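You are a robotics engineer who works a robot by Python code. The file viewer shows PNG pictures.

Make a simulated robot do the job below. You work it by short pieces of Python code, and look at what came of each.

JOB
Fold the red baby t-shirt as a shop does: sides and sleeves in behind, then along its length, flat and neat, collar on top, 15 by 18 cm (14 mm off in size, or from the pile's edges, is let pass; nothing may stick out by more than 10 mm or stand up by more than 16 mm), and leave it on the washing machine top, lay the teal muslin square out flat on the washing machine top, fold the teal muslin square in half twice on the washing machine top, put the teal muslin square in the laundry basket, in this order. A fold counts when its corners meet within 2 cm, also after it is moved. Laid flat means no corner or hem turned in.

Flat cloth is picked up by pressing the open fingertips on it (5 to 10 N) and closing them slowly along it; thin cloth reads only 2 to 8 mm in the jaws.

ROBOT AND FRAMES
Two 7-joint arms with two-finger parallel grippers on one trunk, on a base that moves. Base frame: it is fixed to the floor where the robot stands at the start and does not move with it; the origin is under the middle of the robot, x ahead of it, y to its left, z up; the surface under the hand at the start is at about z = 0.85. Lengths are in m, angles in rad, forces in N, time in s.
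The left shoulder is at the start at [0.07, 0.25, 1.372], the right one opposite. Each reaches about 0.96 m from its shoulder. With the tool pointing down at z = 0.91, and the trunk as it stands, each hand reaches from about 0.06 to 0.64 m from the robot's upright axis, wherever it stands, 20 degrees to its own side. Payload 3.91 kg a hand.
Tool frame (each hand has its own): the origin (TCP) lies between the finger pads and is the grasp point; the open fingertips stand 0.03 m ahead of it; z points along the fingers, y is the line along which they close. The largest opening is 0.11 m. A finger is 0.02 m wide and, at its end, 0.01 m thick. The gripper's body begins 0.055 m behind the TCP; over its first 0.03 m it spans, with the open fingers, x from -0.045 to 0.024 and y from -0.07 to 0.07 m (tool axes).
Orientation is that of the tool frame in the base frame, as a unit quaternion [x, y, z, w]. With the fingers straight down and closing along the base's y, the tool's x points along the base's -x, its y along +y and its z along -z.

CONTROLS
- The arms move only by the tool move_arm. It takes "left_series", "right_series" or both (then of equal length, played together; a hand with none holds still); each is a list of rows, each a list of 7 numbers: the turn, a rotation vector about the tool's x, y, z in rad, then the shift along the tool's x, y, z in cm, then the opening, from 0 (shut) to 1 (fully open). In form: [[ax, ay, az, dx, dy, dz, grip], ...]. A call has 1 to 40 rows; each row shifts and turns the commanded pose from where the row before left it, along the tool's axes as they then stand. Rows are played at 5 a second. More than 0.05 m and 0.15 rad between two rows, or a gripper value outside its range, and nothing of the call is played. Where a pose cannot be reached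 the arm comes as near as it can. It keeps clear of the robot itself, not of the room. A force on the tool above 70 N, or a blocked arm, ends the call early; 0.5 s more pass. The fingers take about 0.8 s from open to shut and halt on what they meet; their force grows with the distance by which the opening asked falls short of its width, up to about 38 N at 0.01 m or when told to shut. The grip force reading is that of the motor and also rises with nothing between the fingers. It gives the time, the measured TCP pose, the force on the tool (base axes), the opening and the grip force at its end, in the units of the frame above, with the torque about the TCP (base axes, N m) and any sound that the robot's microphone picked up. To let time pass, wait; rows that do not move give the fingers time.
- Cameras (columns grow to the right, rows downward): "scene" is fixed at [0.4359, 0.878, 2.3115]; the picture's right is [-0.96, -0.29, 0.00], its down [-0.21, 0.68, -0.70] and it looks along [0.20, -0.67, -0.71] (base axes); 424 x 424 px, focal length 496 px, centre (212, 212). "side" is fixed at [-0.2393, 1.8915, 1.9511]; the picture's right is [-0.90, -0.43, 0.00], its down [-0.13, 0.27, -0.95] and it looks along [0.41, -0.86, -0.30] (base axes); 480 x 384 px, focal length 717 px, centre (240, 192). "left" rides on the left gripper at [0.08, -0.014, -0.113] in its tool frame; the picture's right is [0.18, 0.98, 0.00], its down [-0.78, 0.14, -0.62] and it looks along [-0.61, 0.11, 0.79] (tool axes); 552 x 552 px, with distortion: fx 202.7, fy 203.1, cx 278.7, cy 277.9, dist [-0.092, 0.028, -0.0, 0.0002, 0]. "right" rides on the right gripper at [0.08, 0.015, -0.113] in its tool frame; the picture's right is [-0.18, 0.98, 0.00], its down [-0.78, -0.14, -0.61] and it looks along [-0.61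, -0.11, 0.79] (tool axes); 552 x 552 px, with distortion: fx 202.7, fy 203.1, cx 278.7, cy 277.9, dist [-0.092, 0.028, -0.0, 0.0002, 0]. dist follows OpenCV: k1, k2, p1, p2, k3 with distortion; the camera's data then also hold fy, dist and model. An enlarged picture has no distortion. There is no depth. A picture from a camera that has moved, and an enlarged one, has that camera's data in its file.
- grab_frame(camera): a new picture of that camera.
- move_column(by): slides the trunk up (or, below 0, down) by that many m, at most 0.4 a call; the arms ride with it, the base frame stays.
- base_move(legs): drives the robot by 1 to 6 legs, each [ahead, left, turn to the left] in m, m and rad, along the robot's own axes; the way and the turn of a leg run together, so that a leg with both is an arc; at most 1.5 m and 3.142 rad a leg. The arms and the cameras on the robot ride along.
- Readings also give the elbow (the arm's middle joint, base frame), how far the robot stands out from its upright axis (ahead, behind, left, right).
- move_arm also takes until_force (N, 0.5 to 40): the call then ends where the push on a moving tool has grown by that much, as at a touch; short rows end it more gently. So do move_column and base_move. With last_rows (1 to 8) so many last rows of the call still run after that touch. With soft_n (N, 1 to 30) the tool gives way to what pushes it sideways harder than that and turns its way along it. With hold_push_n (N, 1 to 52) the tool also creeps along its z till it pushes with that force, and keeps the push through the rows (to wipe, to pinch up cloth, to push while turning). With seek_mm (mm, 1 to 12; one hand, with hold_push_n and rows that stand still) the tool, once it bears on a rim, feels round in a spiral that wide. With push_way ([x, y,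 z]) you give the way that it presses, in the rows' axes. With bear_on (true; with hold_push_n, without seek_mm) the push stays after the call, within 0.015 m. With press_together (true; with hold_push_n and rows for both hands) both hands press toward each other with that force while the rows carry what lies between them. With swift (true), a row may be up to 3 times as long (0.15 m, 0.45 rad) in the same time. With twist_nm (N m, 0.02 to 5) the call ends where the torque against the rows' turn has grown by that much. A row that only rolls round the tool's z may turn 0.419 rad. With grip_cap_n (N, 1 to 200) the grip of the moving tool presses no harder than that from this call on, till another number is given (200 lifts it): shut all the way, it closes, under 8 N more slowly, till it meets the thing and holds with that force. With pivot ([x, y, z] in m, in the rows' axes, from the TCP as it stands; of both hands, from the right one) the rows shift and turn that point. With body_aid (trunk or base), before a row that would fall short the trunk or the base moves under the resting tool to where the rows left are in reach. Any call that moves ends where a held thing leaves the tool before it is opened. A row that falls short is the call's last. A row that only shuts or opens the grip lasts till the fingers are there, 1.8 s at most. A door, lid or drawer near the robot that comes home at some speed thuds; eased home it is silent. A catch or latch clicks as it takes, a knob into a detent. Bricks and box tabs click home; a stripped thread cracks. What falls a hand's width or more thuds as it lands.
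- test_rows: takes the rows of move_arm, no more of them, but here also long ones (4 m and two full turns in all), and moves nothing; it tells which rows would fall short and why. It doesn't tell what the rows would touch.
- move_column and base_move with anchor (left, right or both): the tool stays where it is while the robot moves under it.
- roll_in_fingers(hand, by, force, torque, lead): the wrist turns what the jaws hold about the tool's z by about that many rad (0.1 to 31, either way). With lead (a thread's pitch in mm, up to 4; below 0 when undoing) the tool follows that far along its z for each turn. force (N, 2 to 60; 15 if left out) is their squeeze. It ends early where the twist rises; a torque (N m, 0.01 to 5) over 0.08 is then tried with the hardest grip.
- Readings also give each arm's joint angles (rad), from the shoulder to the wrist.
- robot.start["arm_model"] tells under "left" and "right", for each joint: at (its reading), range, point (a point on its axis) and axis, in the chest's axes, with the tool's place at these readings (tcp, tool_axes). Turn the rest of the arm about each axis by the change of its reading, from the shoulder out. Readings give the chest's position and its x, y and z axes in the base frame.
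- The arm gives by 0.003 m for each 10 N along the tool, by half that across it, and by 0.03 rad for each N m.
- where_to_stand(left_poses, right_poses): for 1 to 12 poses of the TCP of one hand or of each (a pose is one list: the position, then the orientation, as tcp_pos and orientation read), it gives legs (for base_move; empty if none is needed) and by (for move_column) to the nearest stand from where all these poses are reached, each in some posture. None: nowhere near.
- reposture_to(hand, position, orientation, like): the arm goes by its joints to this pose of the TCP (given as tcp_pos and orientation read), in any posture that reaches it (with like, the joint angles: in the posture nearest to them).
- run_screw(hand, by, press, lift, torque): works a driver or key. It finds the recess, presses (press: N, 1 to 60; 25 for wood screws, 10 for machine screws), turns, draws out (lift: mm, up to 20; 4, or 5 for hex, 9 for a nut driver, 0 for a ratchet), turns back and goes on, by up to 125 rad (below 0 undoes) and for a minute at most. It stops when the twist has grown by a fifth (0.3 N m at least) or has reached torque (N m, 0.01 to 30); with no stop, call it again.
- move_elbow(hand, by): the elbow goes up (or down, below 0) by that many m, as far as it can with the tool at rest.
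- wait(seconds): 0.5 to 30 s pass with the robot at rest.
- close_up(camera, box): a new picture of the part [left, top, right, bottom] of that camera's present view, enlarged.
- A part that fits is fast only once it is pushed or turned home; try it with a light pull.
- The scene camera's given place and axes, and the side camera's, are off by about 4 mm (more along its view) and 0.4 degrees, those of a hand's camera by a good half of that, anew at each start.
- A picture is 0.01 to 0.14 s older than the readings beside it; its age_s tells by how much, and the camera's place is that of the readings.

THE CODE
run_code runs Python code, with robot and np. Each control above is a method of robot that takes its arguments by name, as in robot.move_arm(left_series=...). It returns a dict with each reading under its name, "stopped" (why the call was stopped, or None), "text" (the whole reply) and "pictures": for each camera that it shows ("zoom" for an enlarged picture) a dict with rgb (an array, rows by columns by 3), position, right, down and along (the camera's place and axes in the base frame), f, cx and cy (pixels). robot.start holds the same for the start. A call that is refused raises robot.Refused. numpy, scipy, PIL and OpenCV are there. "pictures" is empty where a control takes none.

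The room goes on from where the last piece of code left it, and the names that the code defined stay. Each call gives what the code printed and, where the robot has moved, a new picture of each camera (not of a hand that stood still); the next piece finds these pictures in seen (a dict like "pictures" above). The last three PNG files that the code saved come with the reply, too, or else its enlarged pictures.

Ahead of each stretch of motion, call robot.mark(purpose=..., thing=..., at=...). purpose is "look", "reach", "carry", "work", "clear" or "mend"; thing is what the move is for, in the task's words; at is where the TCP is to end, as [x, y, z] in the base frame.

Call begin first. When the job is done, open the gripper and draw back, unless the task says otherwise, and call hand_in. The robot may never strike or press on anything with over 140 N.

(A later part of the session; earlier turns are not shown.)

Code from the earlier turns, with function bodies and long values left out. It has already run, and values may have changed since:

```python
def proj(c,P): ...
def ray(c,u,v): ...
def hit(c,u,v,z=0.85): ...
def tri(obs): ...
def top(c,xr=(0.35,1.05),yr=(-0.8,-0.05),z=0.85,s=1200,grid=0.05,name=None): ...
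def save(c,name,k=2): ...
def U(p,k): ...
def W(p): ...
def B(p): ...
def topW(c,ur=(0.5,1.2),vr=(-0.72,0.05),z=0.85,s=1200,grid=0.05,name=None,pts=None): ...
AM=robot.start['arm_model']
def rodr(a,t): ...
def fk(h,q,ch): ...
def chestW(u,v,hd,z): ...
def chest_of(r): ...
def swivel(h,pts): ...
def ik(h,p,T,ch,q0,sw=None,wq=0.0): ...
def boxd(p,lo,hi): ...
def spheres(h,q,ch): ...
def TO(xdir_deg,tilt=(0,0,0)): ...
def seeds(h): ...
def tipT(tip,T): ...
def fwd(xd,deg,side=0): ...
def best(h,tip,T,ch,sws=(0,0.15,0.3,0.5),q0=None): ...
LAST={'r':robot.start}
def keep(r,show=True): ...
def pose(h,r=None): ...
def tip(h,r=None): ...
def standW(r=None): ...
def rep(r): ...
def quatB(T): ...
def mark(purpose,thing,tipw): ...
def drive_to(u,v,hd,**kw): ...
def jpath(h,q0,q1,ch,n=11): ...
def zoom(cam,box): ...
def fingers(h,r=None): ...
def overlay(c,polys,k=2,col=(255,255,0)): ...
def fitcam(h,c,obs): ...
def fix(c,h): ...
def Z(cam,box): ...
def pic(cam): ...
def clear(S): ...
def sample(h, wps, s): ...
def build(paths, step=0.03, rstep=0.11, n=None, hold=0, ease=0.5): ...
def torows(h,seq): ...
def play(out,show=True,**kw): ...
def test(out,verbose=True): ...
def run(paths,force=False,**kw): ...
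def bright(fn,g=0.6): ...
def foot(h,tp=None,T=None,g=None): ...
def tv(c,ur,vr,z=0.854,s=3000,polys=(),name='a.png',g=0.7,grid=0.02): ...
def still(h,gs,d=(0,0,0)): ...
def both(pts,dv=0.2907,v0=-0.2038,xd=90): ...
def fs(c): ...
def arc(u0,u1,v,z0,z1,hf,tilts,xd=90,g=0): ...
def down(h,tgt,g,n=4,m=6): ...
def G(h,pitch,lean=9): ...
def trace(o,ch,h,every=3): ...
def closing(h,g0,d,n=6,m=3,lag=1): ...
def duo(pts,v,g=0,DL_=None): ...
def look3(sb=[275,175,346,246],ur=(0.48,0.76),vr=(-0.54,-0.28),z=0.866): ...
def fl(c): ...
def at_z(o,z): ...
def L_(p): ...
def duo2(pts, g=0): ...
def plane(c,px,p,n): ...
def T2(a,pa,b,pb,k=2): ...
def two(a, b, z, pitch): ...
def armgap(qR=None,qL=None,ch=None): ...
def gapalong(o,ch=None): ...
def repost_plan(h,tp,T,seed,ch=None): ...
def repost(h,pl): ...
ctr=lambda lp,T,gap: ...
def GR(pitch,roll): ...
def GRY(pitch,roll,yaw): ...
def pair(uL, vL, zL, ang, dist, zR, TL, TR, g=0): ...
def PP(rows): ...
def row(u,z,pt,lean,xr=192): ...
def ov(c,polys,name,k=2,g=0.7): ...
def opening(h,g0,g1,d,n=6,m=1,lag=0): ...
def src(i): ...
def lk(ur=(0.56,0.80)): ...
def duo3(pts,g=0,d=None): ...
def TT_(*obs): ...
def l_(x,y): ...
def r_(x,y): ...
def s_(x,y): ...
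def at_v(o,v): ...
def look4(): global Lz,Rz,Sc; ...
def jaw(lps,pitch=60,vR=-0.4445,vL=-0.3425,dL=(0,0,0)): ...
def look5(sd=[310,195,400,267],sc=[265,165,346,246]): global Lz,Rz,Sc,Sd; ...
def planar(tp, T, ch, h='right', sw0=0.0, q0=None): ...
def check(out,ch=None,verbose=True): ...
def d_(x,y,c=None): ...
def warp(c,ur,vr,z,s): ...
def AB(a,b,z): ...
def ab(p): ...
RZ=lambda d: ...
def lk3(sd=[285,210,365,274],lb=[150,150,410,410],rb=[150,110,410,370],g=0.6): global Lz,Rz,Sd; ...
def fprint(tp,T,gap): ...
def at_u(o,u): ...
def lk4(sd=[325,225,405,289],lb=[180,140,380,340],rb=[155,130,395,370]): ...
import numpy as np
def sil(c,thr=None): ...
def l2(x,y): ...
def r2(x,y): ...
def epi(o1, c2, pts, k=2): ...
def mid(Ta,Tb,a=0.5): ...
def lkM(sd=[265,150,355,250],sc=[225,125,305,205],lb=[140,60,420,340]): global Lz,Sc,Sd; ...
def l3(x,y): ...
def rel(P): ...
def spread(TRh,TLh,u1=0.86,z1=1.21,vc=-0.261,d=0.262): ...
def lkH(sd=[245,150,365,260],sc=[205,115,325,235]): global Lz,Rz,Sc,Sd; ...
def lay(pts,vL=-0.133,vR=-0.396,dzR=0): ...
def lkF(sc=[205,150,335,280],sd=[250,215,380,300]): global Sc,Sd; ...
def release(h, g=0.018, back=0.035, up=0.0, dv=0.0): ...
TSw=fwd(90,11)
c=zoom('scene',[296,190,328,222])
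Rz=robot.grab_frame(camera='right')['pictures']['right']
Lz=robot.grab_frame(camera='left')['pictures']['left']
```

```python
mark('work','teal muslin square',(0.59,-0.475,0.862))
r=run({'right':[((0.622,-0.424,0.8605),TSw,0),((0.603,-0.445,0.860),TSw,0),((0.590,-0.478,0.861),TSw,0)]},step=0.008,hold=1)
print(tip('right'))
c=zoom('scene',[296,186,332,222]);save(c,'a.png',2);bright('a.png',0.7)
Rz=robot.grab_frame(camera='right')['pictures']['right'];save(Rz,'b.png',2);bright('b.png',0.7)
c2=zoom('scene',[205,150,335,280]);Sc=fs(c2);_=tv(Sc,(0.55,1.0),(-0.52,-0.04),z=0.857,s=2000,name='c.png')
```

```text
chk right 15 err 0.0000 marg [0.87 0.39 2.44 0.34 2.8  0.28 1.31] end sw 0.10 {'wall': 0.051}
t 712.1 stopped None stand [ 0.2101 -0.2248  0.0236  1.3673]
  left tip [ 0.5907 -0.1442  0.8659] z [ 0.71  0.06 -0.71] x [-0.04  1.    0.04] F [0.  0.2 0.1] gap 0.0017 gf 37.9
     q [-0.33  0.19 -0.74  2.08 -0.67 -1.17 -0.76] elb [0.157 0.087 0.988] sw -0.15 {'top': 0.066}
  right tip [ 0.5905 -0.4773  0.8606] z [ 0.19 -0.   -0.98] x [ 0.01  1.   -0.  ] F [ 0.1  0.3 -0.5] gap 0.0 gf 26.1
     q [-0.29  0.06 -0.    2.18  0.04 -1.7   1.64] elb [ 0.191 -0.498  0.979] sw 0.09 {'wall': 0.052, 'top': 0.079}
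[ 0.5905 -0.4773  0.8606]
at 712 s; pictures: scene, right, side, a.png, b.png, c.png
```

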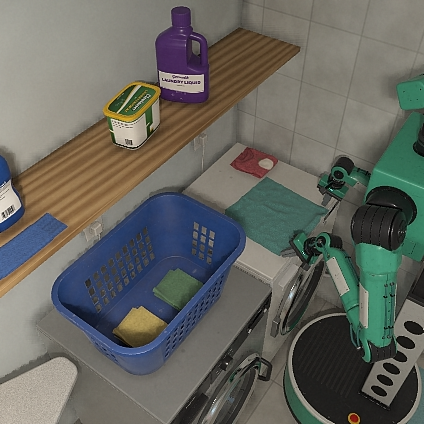

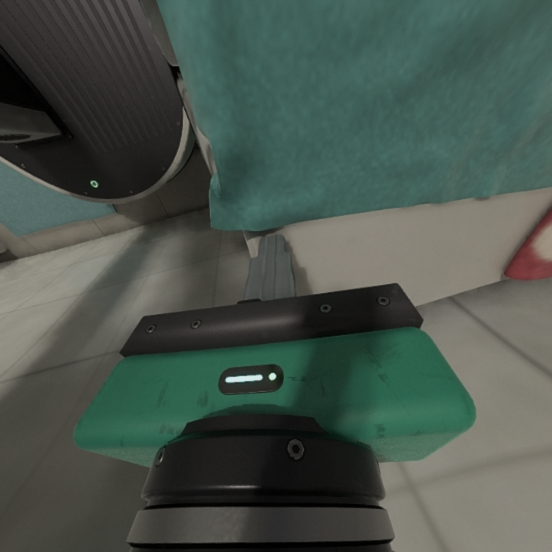

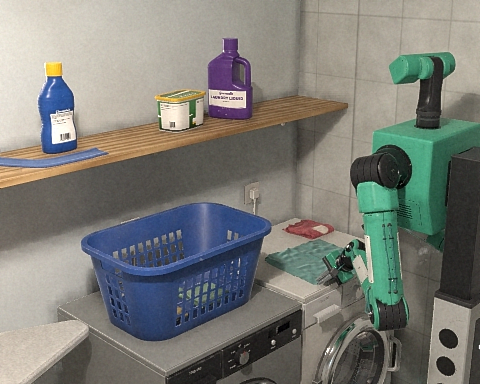

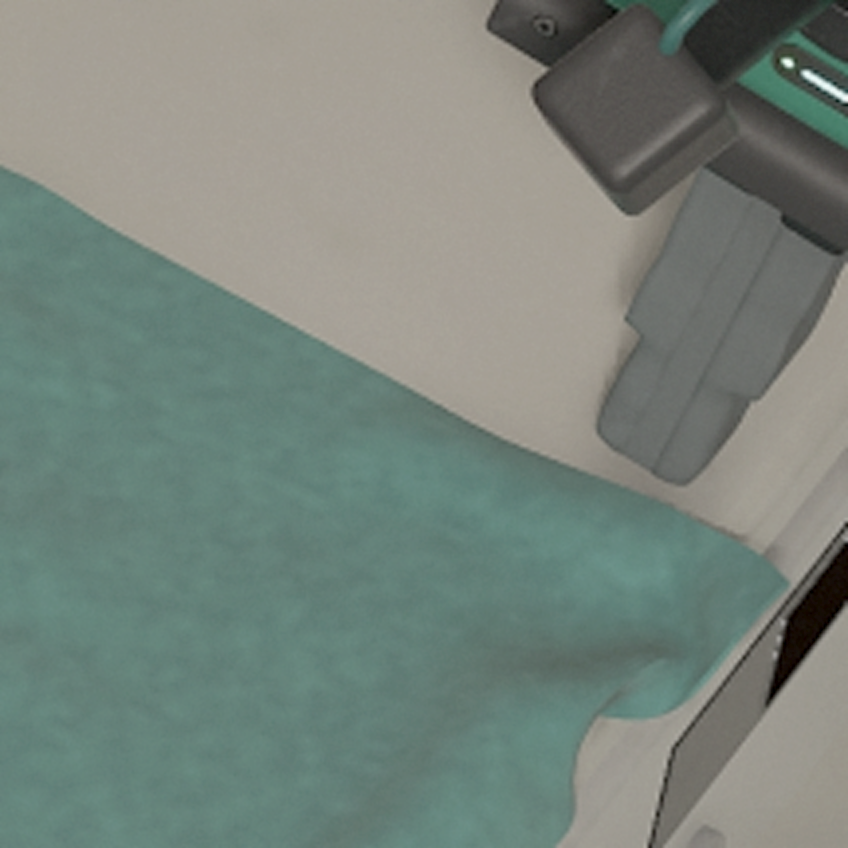

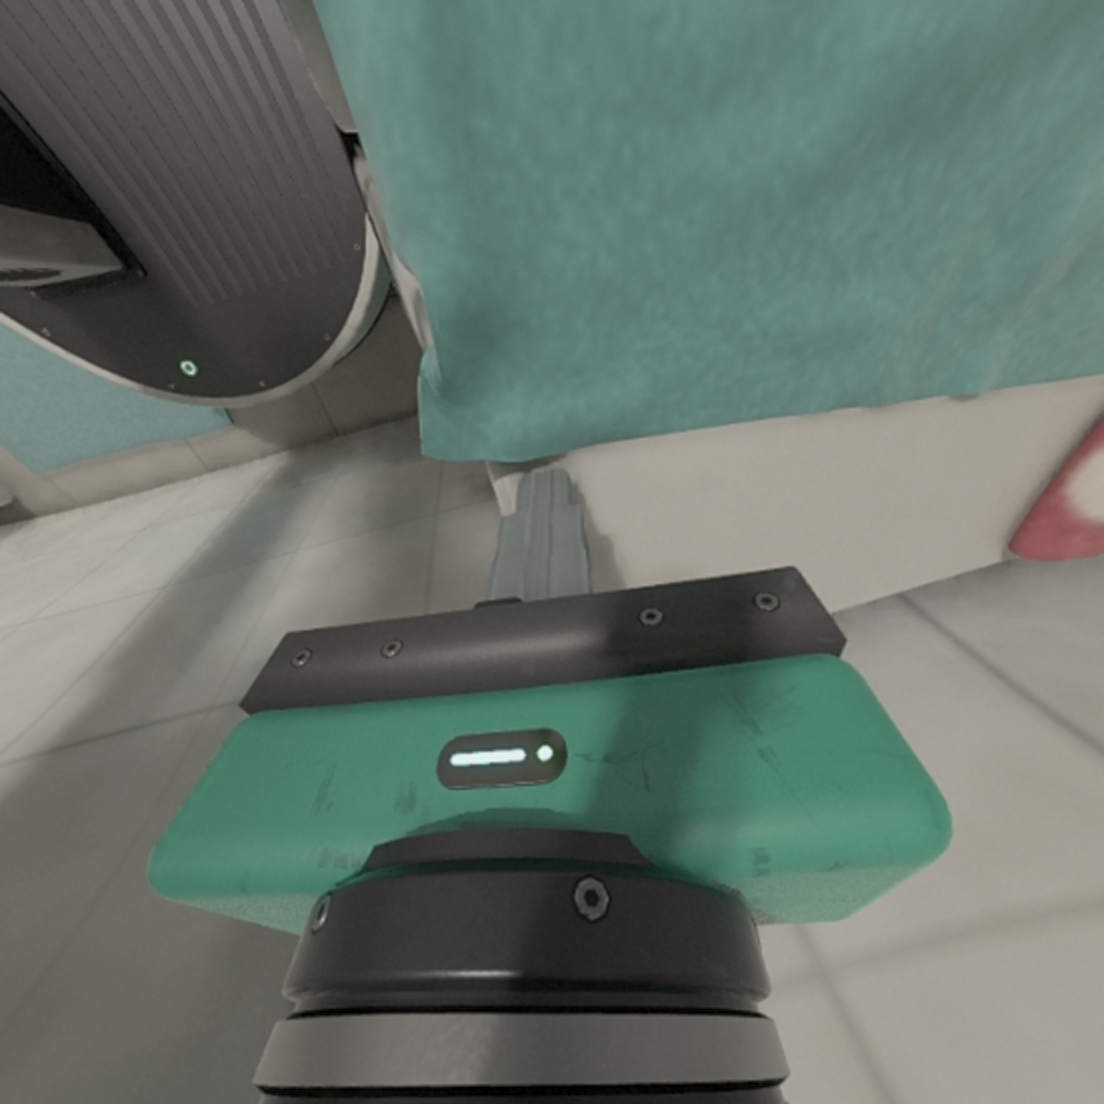

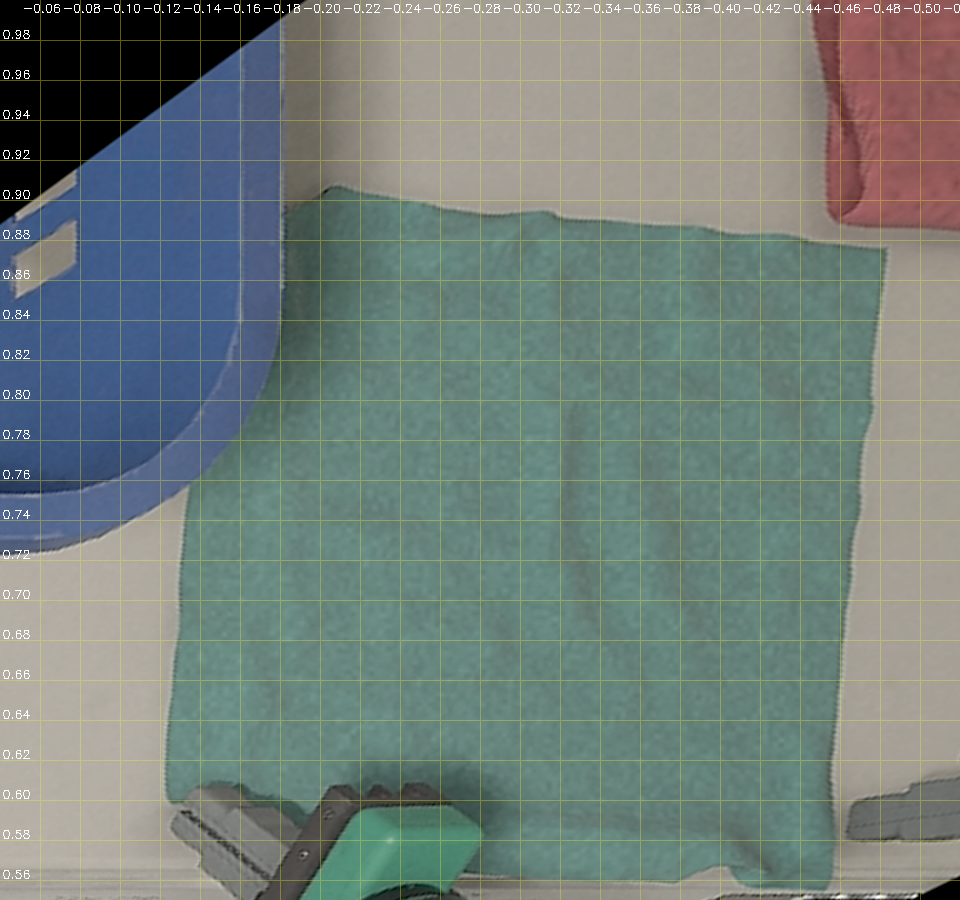

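```python
c=zoom('side',[255,242,295,274]);save(c,'a.png',2);bright('a.png',0.6);Sd=fs(c)
c=zoom('scene',[212,196,248,232]);save(c,'b.png',2);bright('b.png',0.6);Sc=fs(c)
_=tv(Sd,(0.78,0.98),(-0.28,-0.08),z=0.857,s=4000,name='c.png',g=0.6)
```

```text
at 712 s; pictures: a.png, b.png, c.png
```

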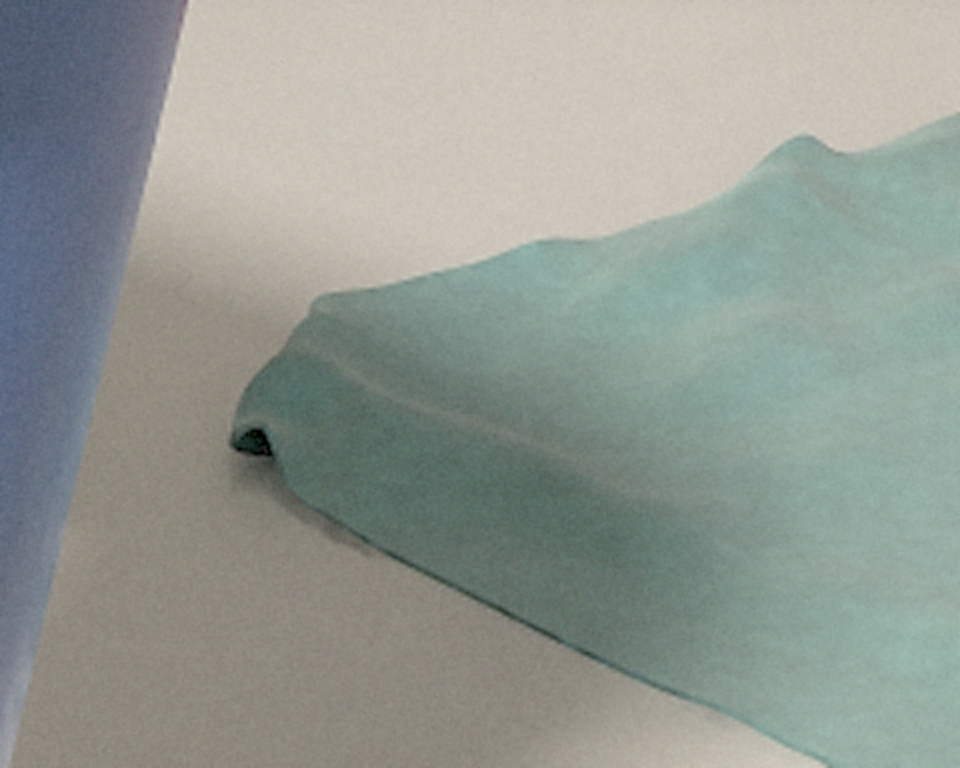

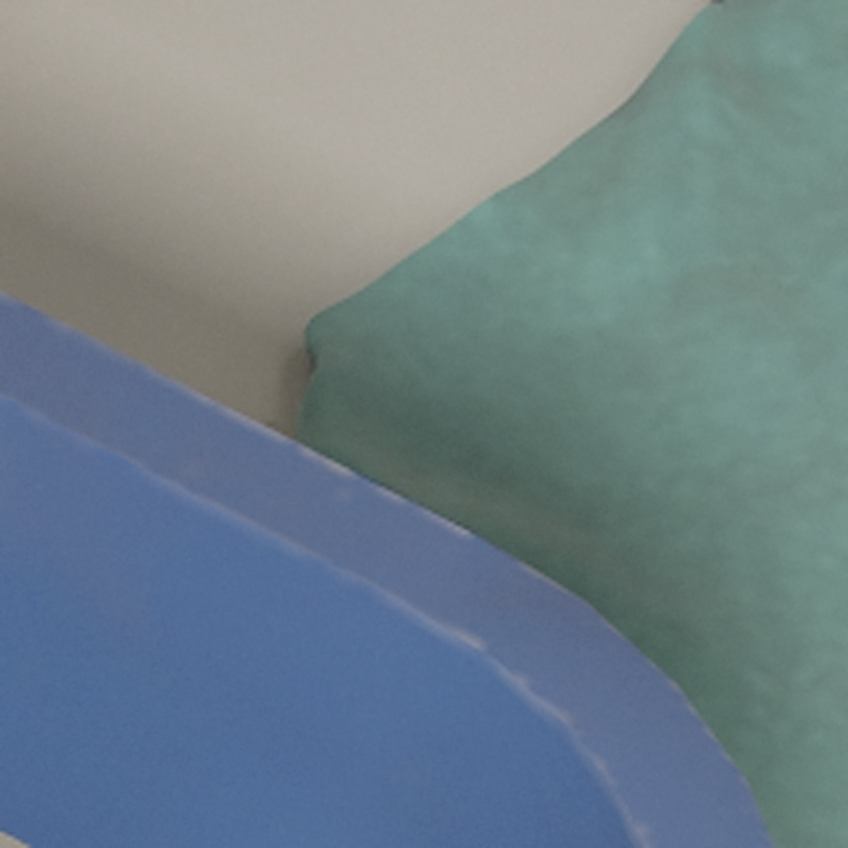

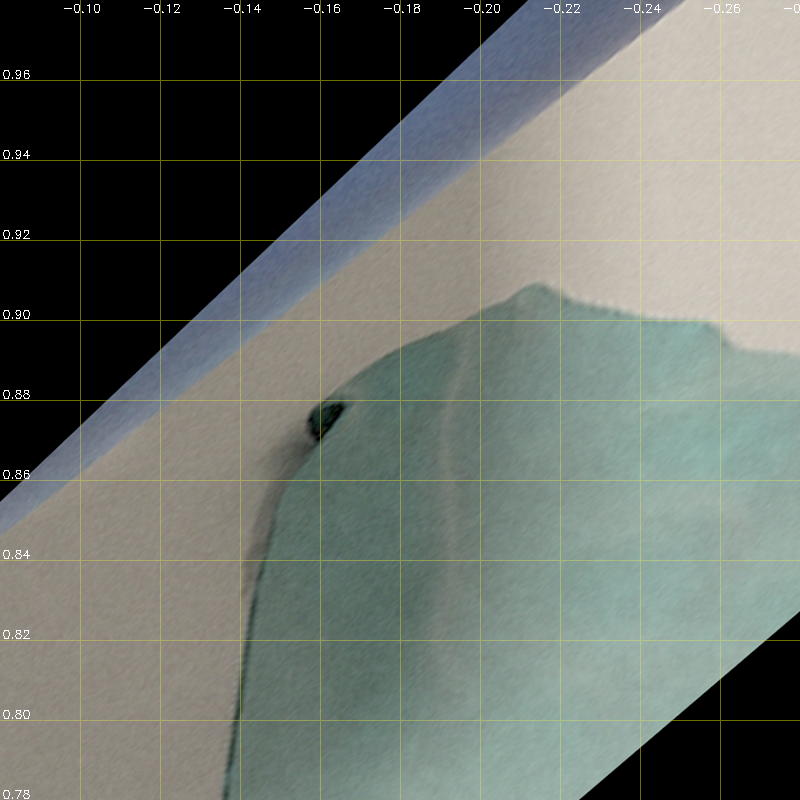

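```python
ch=chest_of(LAST['r'])
def ev(h,t,T,sw=None,ch_=None,q0=None):
    c_=ch_ or chest_of(LAST['r']);q0=np.array(LAST['r'][h+'_joint angles']) if q0 is None else q0
    t=np.array(t,float)
    q,e=ik(h,tipT(t,T),T,c_,q0,sw=sw) if sw is not None else ik(h,tipT(t,T),T,c_,q0,wq=0.002)
    rg=np.array(AM[h]['range']);mg=np.minimum(q-rg[:,0],rg[:,1]-q)
    print(h,t.round(3),'sw',sw,'err %.4f'%e,'q',q.round(2),'minmarg %.2f@%d'%(mg.min(),mg.argmin()),{k:round(v,3) for k,v in clear(spheres(h,q,c_)).items() if v<0.09})
    return q
for ln in (0,-10,-20):
  for sw in (-0.2,0.0,0.2,0.4):
    ev('left',L_((0.893,-0.127,0.857)),G('left',0,ln),sw)
for xd in (90,60,32,0):
    ev('right',(0.86,-0.195,0.857),fwd(xd,0))
```

```text
left [ 0.885 -0.138  0.852] sw -0.2 err 0.0000 q [ 0.65 -0.27 -0.05  0.95 -0.18 -1.62 -1.4 ] minmarg 0.13@1 {'basket': 0.073, 'top': 0.072}
left [ 0.885 -0.138  0.852] sw 0.0 err 0.0000 q [ 0.66 -0.18 -0.23  0.95 -0.   -1.63 -1.31] minmarg 0.22@1 {'basket': 0.062, 'top': 0.072}
left [ 0.885 -0.138  0.852] sw 0.2 err 0.0000 q [ 0.69 -0.1  -0.4   0.95  0.18 -1.62 -1.21] minmarg 0.30@1 {'basket': 0.042, 'top': 0.072}
left [ 0.885 -0.138  0.852] sw 0.4 err 0.0000 q [ 0.73 -0.02 -0.58  0.95  0.36 -1.6  -1.12] minmarg 0.38@1 {'basket': 0.019, 'top': 0.072}
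left [ 0.885 -0.138  0.852] sw -0.2 err 0.0000 q [ 0.67 -0.31 -0.09  0.87 -0.35 -1.63 -1.34] minmarg 0.10@1 {'top': 0.069}
left [ 0.885 -0.138  0.852] sw 0.0 err 0.0000 q [ 0.69 -0.23 -0.27  0.87 -0.17 -1.65 -1.26] minmarg 0.18@1 {'basket': 0.083, 'top': 0.069}
left [ 0.885 -0.138  0.852] sw 0.2 err 0.0000 q [ 0.72 -0.15 -0.44  0.87  0.02 -1.65 -1.17] minmarg 0.25@1 {'basket': 0.063, 'top': 0.069}
left [ 0.885 -0.138  0.852] sw 0.4 err 0.0000 q [ 0.76 -0.08 -0.62  0.87  0.21 -1.64 -1.08] minmarg 0.32@1 {'basket': 0.037, 'top': 0.069}
left [ 0.885 -0.138  0.852] sw -0.2 err 0.0000 q [ 0.71 -0.34 -0.11  0.76 -0.51 -1.62 -1.27] minmarg 0.06@1 {'top': 0.062}
left [ 0.885 -0.138  0.852] sw 0.0 err 0.0000 q [ 0.73 -0.27 -0.29  0.76 -0.33 -1.66 -1.2 ] minmarg 0.13@1 {'top': 0.062}
left [ 0.885 -0.138  0.852] sw 0.2 err 0.0000 q [ 0.76 -0.21 -0.48  0.76 -0.13 -1.67 -1.13] minmarg 0.19@1 {'basket': 0.072, 'top': 0.062}
left [ 0.885 -0.138  0.852] sw 0.4 err 0.0000 q [ 0.79 -0.15 -0.66  0.76  0.06 -1.68 -1.05] minmarg 0.25@1 {'basket': 0.048, 'top': 0.062}
right [ 0.86  -0.195  0.857] sw None err 0.0001 q [ 0.62 -0.34 -0.18  0.95 -0.16 -1.63  1.93] minmarg 0.06@1 {'wall': 0.079, 'top': 0.077}
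right [ 0.86  -0.195  0.857] sw None err 0.0001 q [ 0.62 -0.38 -0.09  0.95 -0.25 -1.62  2.41] minmarg 0.02@1 {'wall': 0.079, 'top': 0.077}
right [ 0.86  -0.195  0.857] sw None err 0.0001 q [ 0.62 -0.39 -0.07  0.95 -0.27 -1.62  2.89] minmarg 0.01@1 {'wall': 0.079, 'top': 0.077}
right [ 0.86  -0.195  0.857] sw None err 0.0738 q [ 0.57 -0.39  0.09  1.05 -0.24 -1.6   2.99] minmarg 0.01@1 {'wall': 0.079, 'top': 0.066}
at 712 s; pictures: none, as the robot has not moved
```

```python
TC=fwd(32,0);PC=np.array([0.846,-0.193,0.857])
rl=release('left',0.018,0.032)
wl=rl+[(L_((0.60,-0.145,0.925)),G('left',38,-3),0.022),(L_((0.74,-0.175,0.925)),mid(G('left',38,-3),TC,0.65),0.028),(L_(PC+[0,0,0.025]),TC,0.028)]
tR=tip('right')
wr=[(tR+[0,-0.002,0.008],TSw,0),(tR+[0.004,-0.004,0.025],TSw,0.004),((0.63,-0.48,0.915),TSw,0.012),((0.70,-0.47,0.935),fwd(90,8),0.022),((0.76,-0.46,0.94),fwd(90,5),0.027)]
o=build({'left':wl,'right':wr},step=0.025);print(check(o));trace(o,chest_of(LAST['r']),'left',3);print(test(o,False))
```

```text
chk left 19 err 0.0000 marg [0.8  0.32 1.81 0.31 2.18 0.2  1.  ] end sw 0.34 {'basket': 0.067, 'top': 0.062}
 chk right 19 err 0.0000 marg [0.88 0.46 2.43 0.29 2.66 0.01 1.21] end sw 0.22 {'wall': 0.017}
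False
left [ 0.597 -0.144  0.871] [-0.31  0.18 -0.73  2.08 -0.65 -1.19 -0.77] e0.000 elb [0.16 0.08 0.99]
left [ 0.578 -0.149  0.906] [-0.33  0.16 -0.75  2.19 -0.64 -1.31 -0.85] e0.000 elb [0.15 0.07 0.99]
left [ 0.614 -0.163  0.92 ] [-0.15  0.09 -0.71  2.17 -0.39 -1.53 -1.1 ] e0.000 elb [0.22 0.05 0.97]
left [ 0.675 -0.176  0.92 ] [ 0.09  0.06 -0.64  2.01 -0.08 -1.69 -1.39] e0.000 elb [0.32 0.04 0.97]
left [ 0.74  -0.187  0.92 ] [ 0.33  0.02 -0.61  1.75  0.14 -1.8  -1.64] e0.000 elb [0.42 0.03 1.  ]
left [ 0.797 -0.197  0.899] [ 0.51 -0.03 -0.61  1.43  0.25 -1.78 -1.84] e0.000 elb [0.48 0.01 1.03]
left [ 0.838 -0.204  0.877] [ 0.65 -0.08 -0.62  1.13  0.31 -1.72 -2.01] e0.000 elb [ 0.53 -0.01  1.06]
True
at 712 s; pictures: scene, side
```

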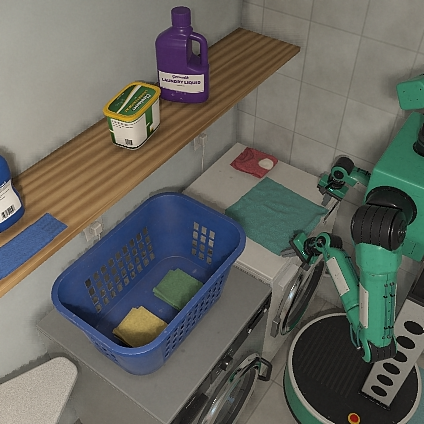

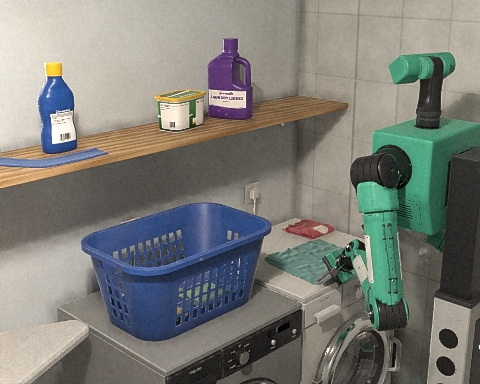

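```python
wr=[(tR+[0,-0.002,0.006],fwd(90,12),0),(tR+[0.004,-0.004,0.02],fwd(90,15),0.004),((0.625,-0.478,0.90),fwd(90,20),0.012),((0.69,-0.468,0.915),fwd(90,21),0.022),((0.76,-0.455,0.92),fwd(90,20),0.027)]
mark('reach','teal muslin square',PC+[0,0,0.025])
r=run({'left':wl,'right':wr},step=0.025,hold=1)
if r:
    Lz=fl(robot.grab_frame(camera='left')['pictures']['left']);save(Lz,'a.png',2);bright('a.png',0.7)
    _=tv(Lz,(0.78,0.98),(-0.28,-0.08),z=0.857,s=4000,name='b.png',g=0.6,polys=fprint(PC,TC,0.028))
    c2=zoom('scene',[205,150,335,280]);Sc=fs(c2);_=tv(Sc,(0.55,1.0),(-0.52,-0.04),z=0.857,s=2000,name='c.png')
```

```text
chk left 20 err 0.0000 marg [0.8  0.32 1.81 0.31 2.18 0.2  1.  ] end sw 0.34 {'basket': 0.067, 'top': 0.062}
 chk right 20 err 0.0000 marg [0.85 0.44 2.52 0.27 2.8  0.3  1.36] end sw 0.05 {'wall': 0.049}
t 716.5 stopped None stand [ 0.2101 -0.2248  0.0236  1.3676]
  left tip [ 0.8378 -0.2041  0.8776] z [ 0. -0. -1.] x [ 0.85  0.53 -0.  ] F [-0.2  0.   0.3] gap 0.0275 gf 0.0
     q [ 0.65 -0.06 -0.64  1.17  0.33 -1.72 -1.99] elb [ 0.525 -0.001  1.059] sw 0.36 {'basket': 0.063}
  right tip [ 0.7597 -0.4556  0.9203] z [ 0.34  0.01 -0.94] x [-0.01  1.    0.  ] F [-0.1  0.2 -0.1] gap 0.0258 gf 0.0
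     q [ 0.1   0.04 -0.04  1.96  0.03 -1.71  1.65] elb [ 0.347 -0.485  0.973] sw 0.05 {'wall': 0.066}
at 717 s; pictures: scene, right, left, side, a.png, b.png, c.png
```

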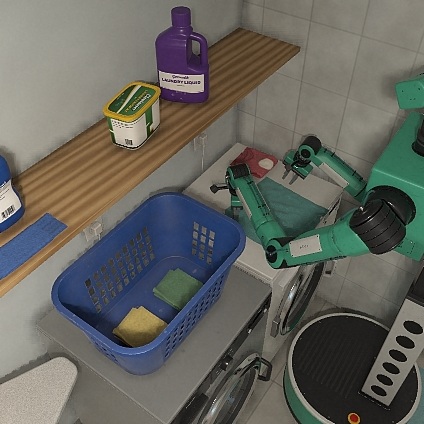

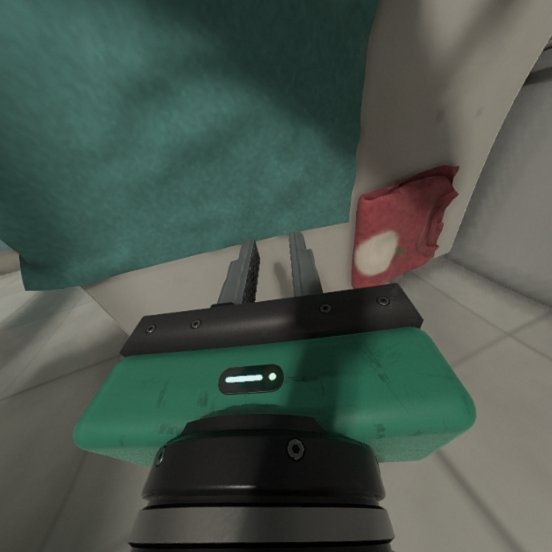

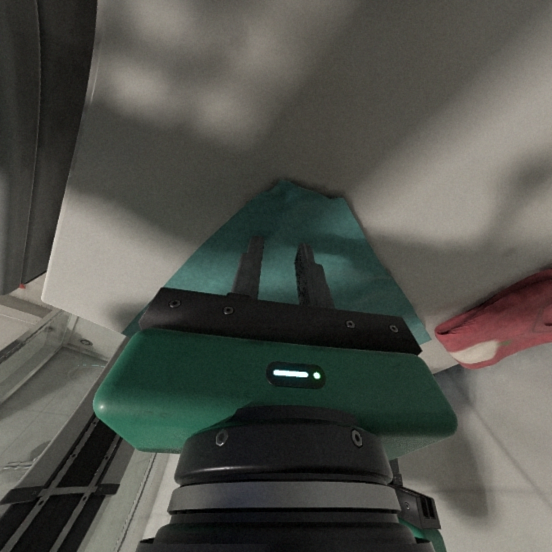

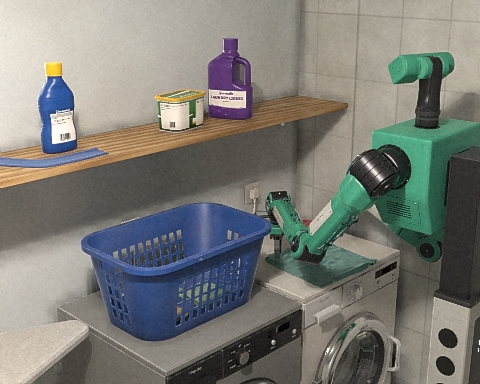

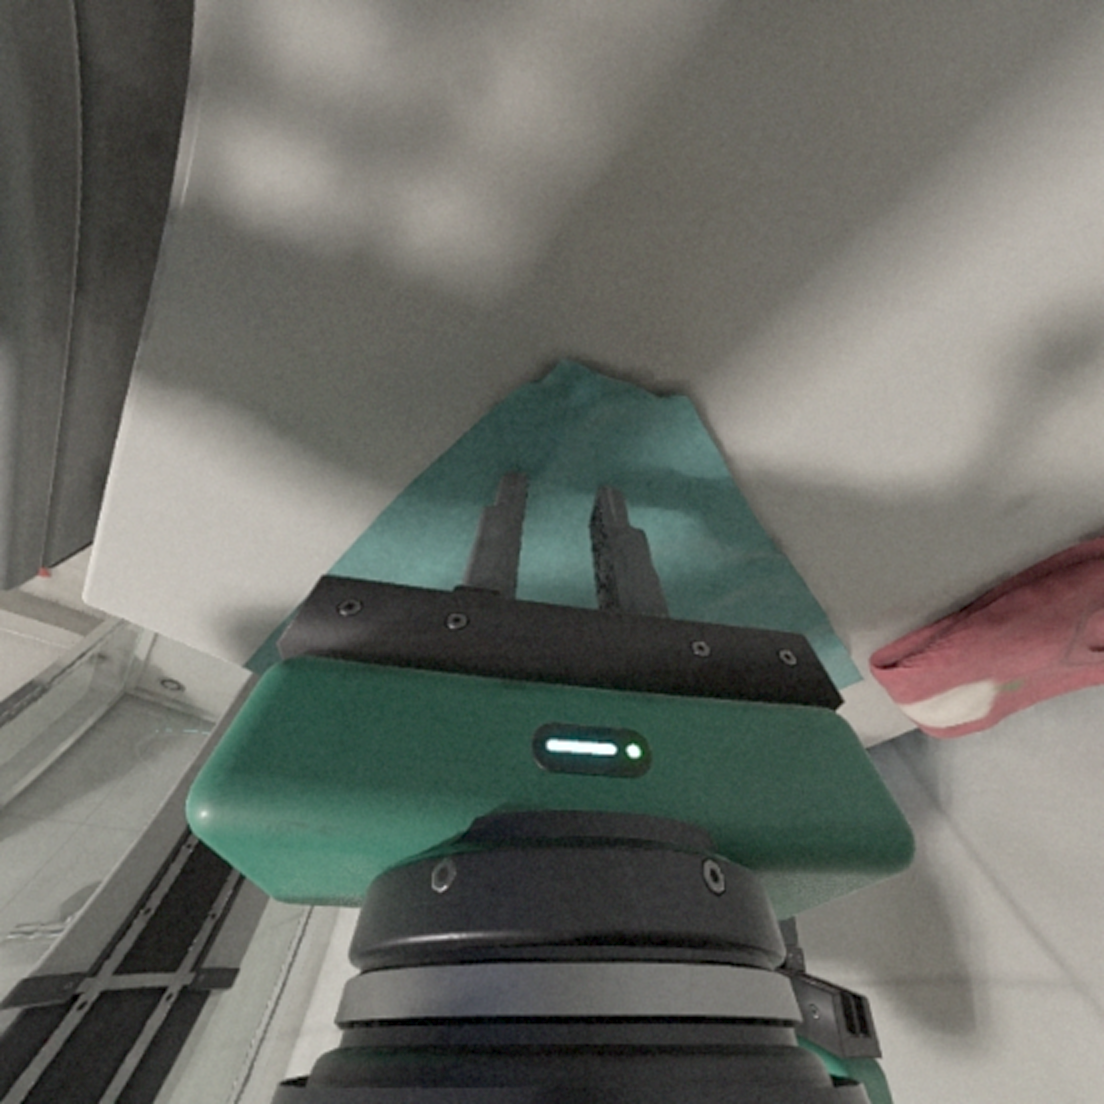

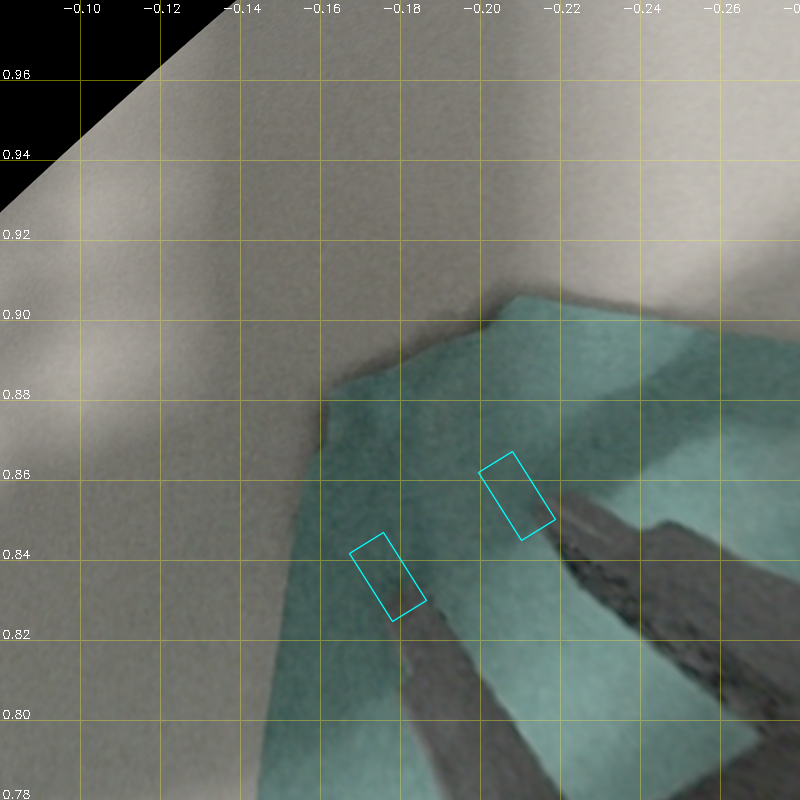

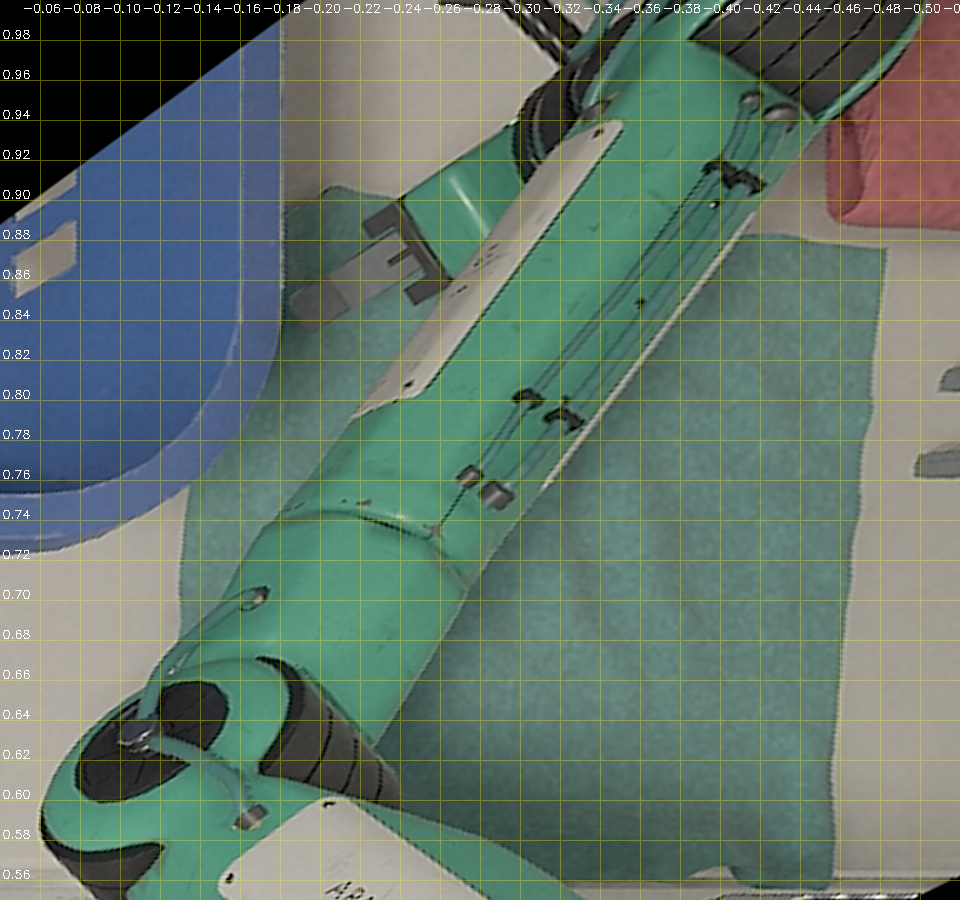

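```python
PC=np.array([0.851,-0.191,0.857])
def pinch(h,g0,n1=6,n2=4):
    r=play({h:still(h,[g0]*4)},show=False,hold_push_n=n1);print('press',tip(h),r['stopped'])
    r=play({h:closing(h,g0,(0,0,0),n=5,m=2)},hold_push_n=n2);return r
mark('reach','teal muslin square',PC)
r=run({'left':[(L_(PC+[0,0,0.010]),TC,0.028),(L_(PC+[0,0,-0.005]),TC,0.028)]},step=0.006,until_force=3)
if r:
    r=pinch('left',0.028)
    Lz=fl(robot.grab_frame(camera='left')['pictures']['left']);save(Lz,'a.png',2);bright('a.png',0.7)
    c=zoom('side',[250,230,305,274]);save(c,'b.png',2);bright('b.png',0.6)
```

```text
chk left 7 err 0.0000 marg [1.81 0.33 1.92 1.02 2.53 0.3  0.99] end sw 0.36 {'basket': 0.061, 'top': 0.067}
t 718.6 stopped stopped in row 7 (left hand): the force on the tool changed by as much as was asked; the commanded pose now lies on the row's line, as far along as the tool got stand [ 0.2101 -0.2248  0.0236  1.3675]
  left tip [ 0.844  -0.2017  0.851 ] z [ 0. -0. -1.] x [ 0.85  0.53 -0.  ] F [-0.2  0.6  0.6] gap 0.0275 gf 0.1
     q [ 0.65 -0.07 -0.65  1.09  0.33 -1.65 -2.  ] elb [ 0.526 -0.004  1.061] sw 0.37 {'basket': 0.064, 'top': 0.072}
  right tip [ 0.7601 -0.4557  0.9199] z [ 0.34  0.01 -0.94] x [-0.01  1.    0.  ] F [ 0.1  0.1 -0.1] gap 0.0258 gf 0.1
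     q [ 0.11  0.04 -0.04  1.96  0.03 -1.71  1.65] elb [ 0.347 -0.485  0.973] sw 0.05 {'wall': 0.065}
press [ 0.8437 -0.2016  0.8507] None
t 736.5 stopped None stand [ 0.2101 -0.2248  0.0236  1.3676]
  left tip [ 0.8435 -0.2013  0.8506] z [-0.    0.01 -1.  ] x [0.85 0.53 0.  ] F [-1.   0.4  3.2] gap 0.0 gf 4.1
     q [ 0.65 -0.07 -0.66  1.08  0.33 -1.65 -2.  ] elb [ 0.527 -0.004  1.062] sw 0.37 {'basket': 0.062, 'top': 0.072}
  right tip [ 0.7597 -0.4558  0.92  ] z [ 0.34  0.01 -0.94] x [-0.01  1.    0.  ] F [ 0.3  0.2 -0.4] gap 0.0258 gf 0.1
     q [ 0.11  0.04 -0.04  1.96  0.03 -1.71  1.65] elb [ 0.347 -0.485  0.973] sw 0.05 {'wall': 0.065}
at 737 s; pictures: scene, left, side, a.png, b.png
```

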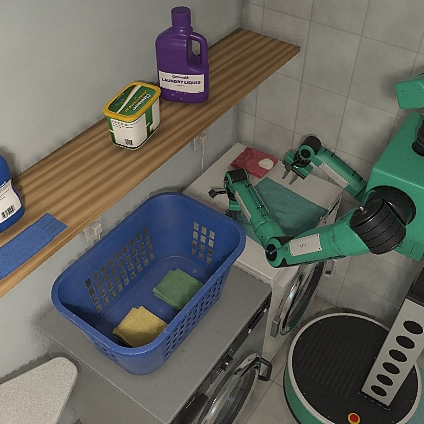

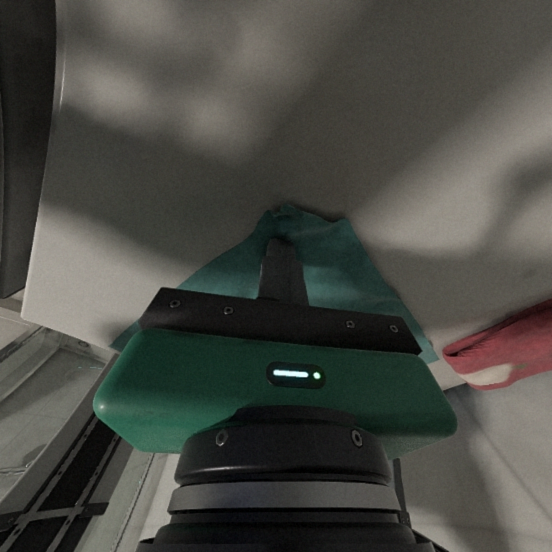

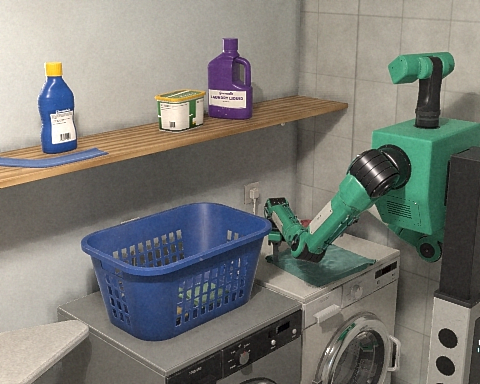

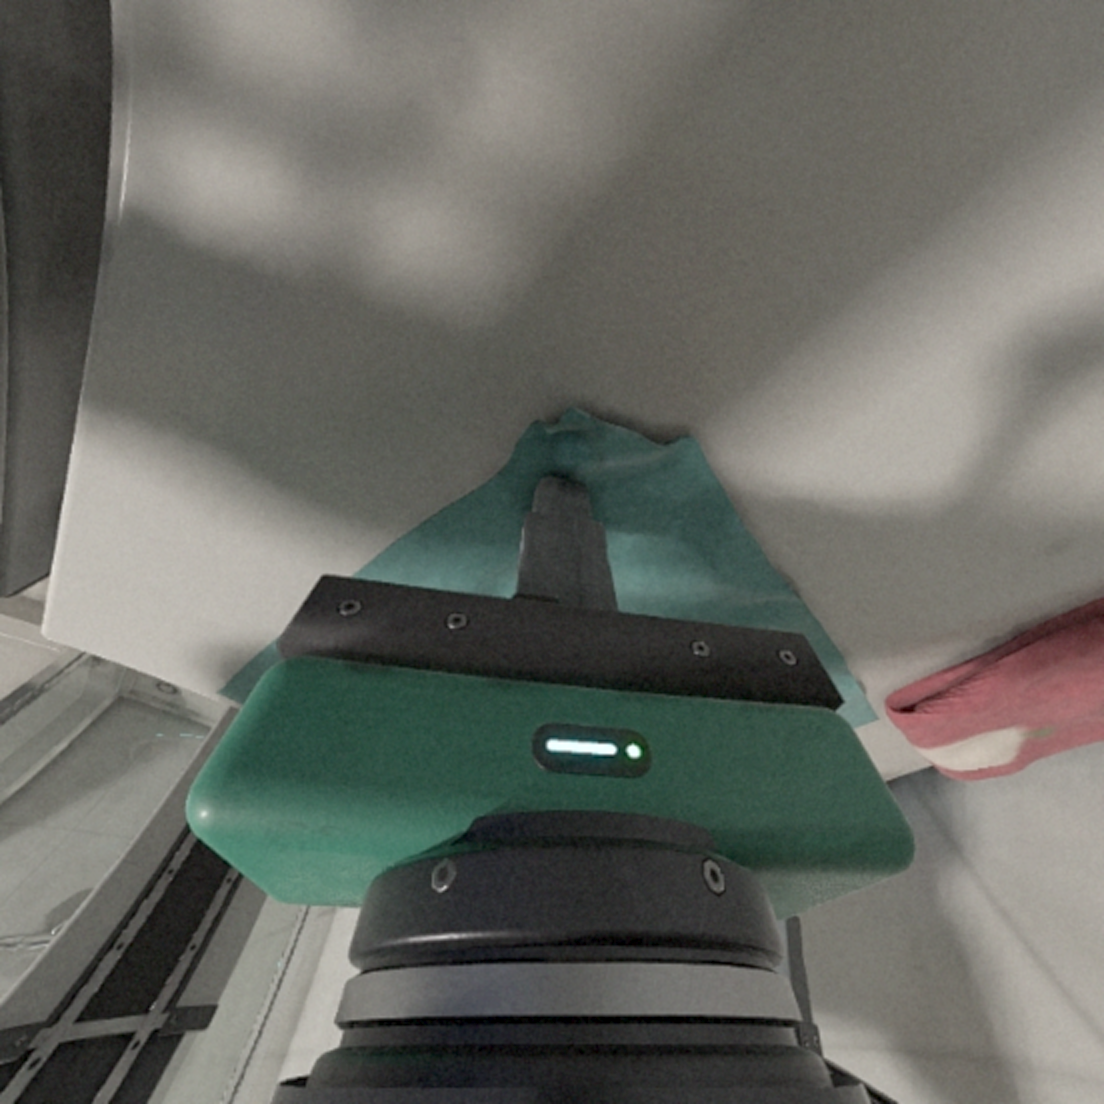

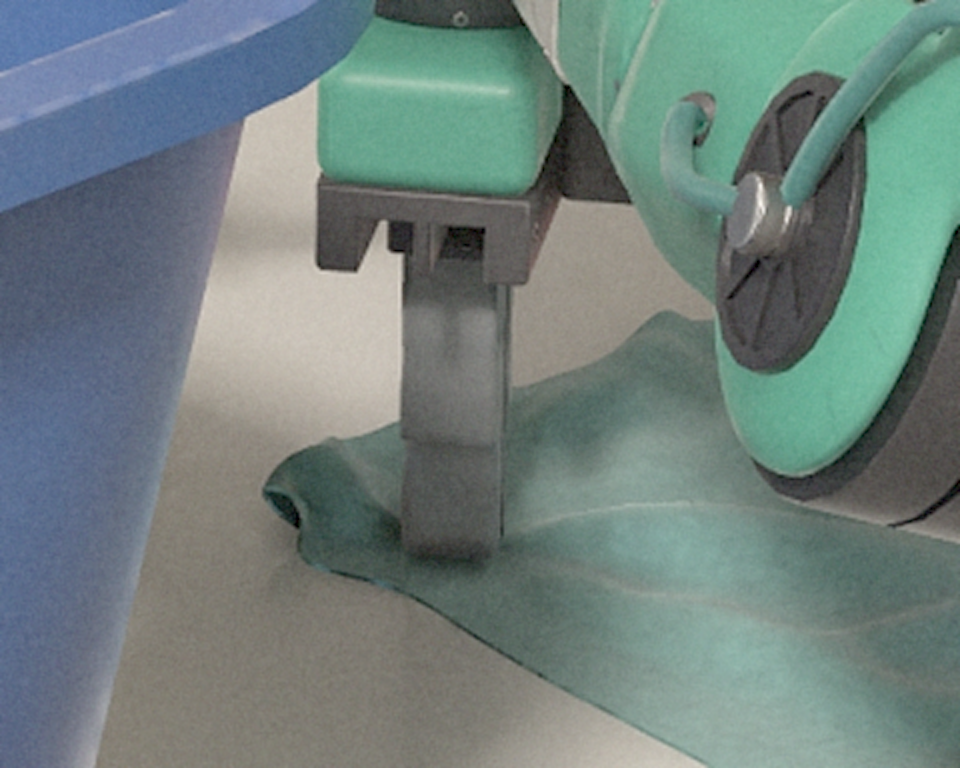

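```python
print(LAST['r']['text'])
c=zoom('left',[230,190,340,300]);save(c,'a.png',2);bright('a.png',0.55)
```

```text
t: 736.5
left_tcp_pos: [0.732, -0.4651, 0.8806]
left_orientation: [0.993, 0.116, 0.001, -0.003]
left_wrist_force: [-0.8, 0.7, 3.2]
left_mean force: [-0.18, 0.61, 4.01]
left_moment: [-0.06, 0.0, -0.01]
left_finger_gap: 0.0
left_grip_force: 4.1
left_joint angles: [0.654, -0.066, -0.656, 1.08, 0.33, -1.653, -1.997]
left_elbow: [0.4972, -0.175, 1.062]
right_tcp_pos: [0.5602, -0.6751, 0.9482]
right_orientation: [0.801, 0.574, 0.103, 0.14]
right_wrist_force: [0.4, 0.1, -0.4]
right_mean force: [0.22, -0.08, -0.43]
right_moment: [-0.01, 0.03, 0.01]
right_finger_gap: 0.0258
right_grip_force: 0.1
right_joint angles: [0.106, 0.04, -0.044, 1.957, 0.026, -1.709, 1.648]
right_elbow: [0.17, -0.571, 0.973]
left joints allow a turn about the tool's z of: [1.222, -1.396]
trunk travel left (down, up): [-0.803, 0.137]
robot x, y, heading: [0.1255, -0.281, -0.308]
stands out: [0.73, 0.29, 0.32, 0.32]
chest position: [0.1277, -0.2807, 1.3676]
chest axes: [[0.9533, -0.302, -0.003], [0.302, 0.9533, 0.0006], [0.0026, -0.0015, 1.0]]
stops so far: 4
at 737 s; pictures: a.png
```

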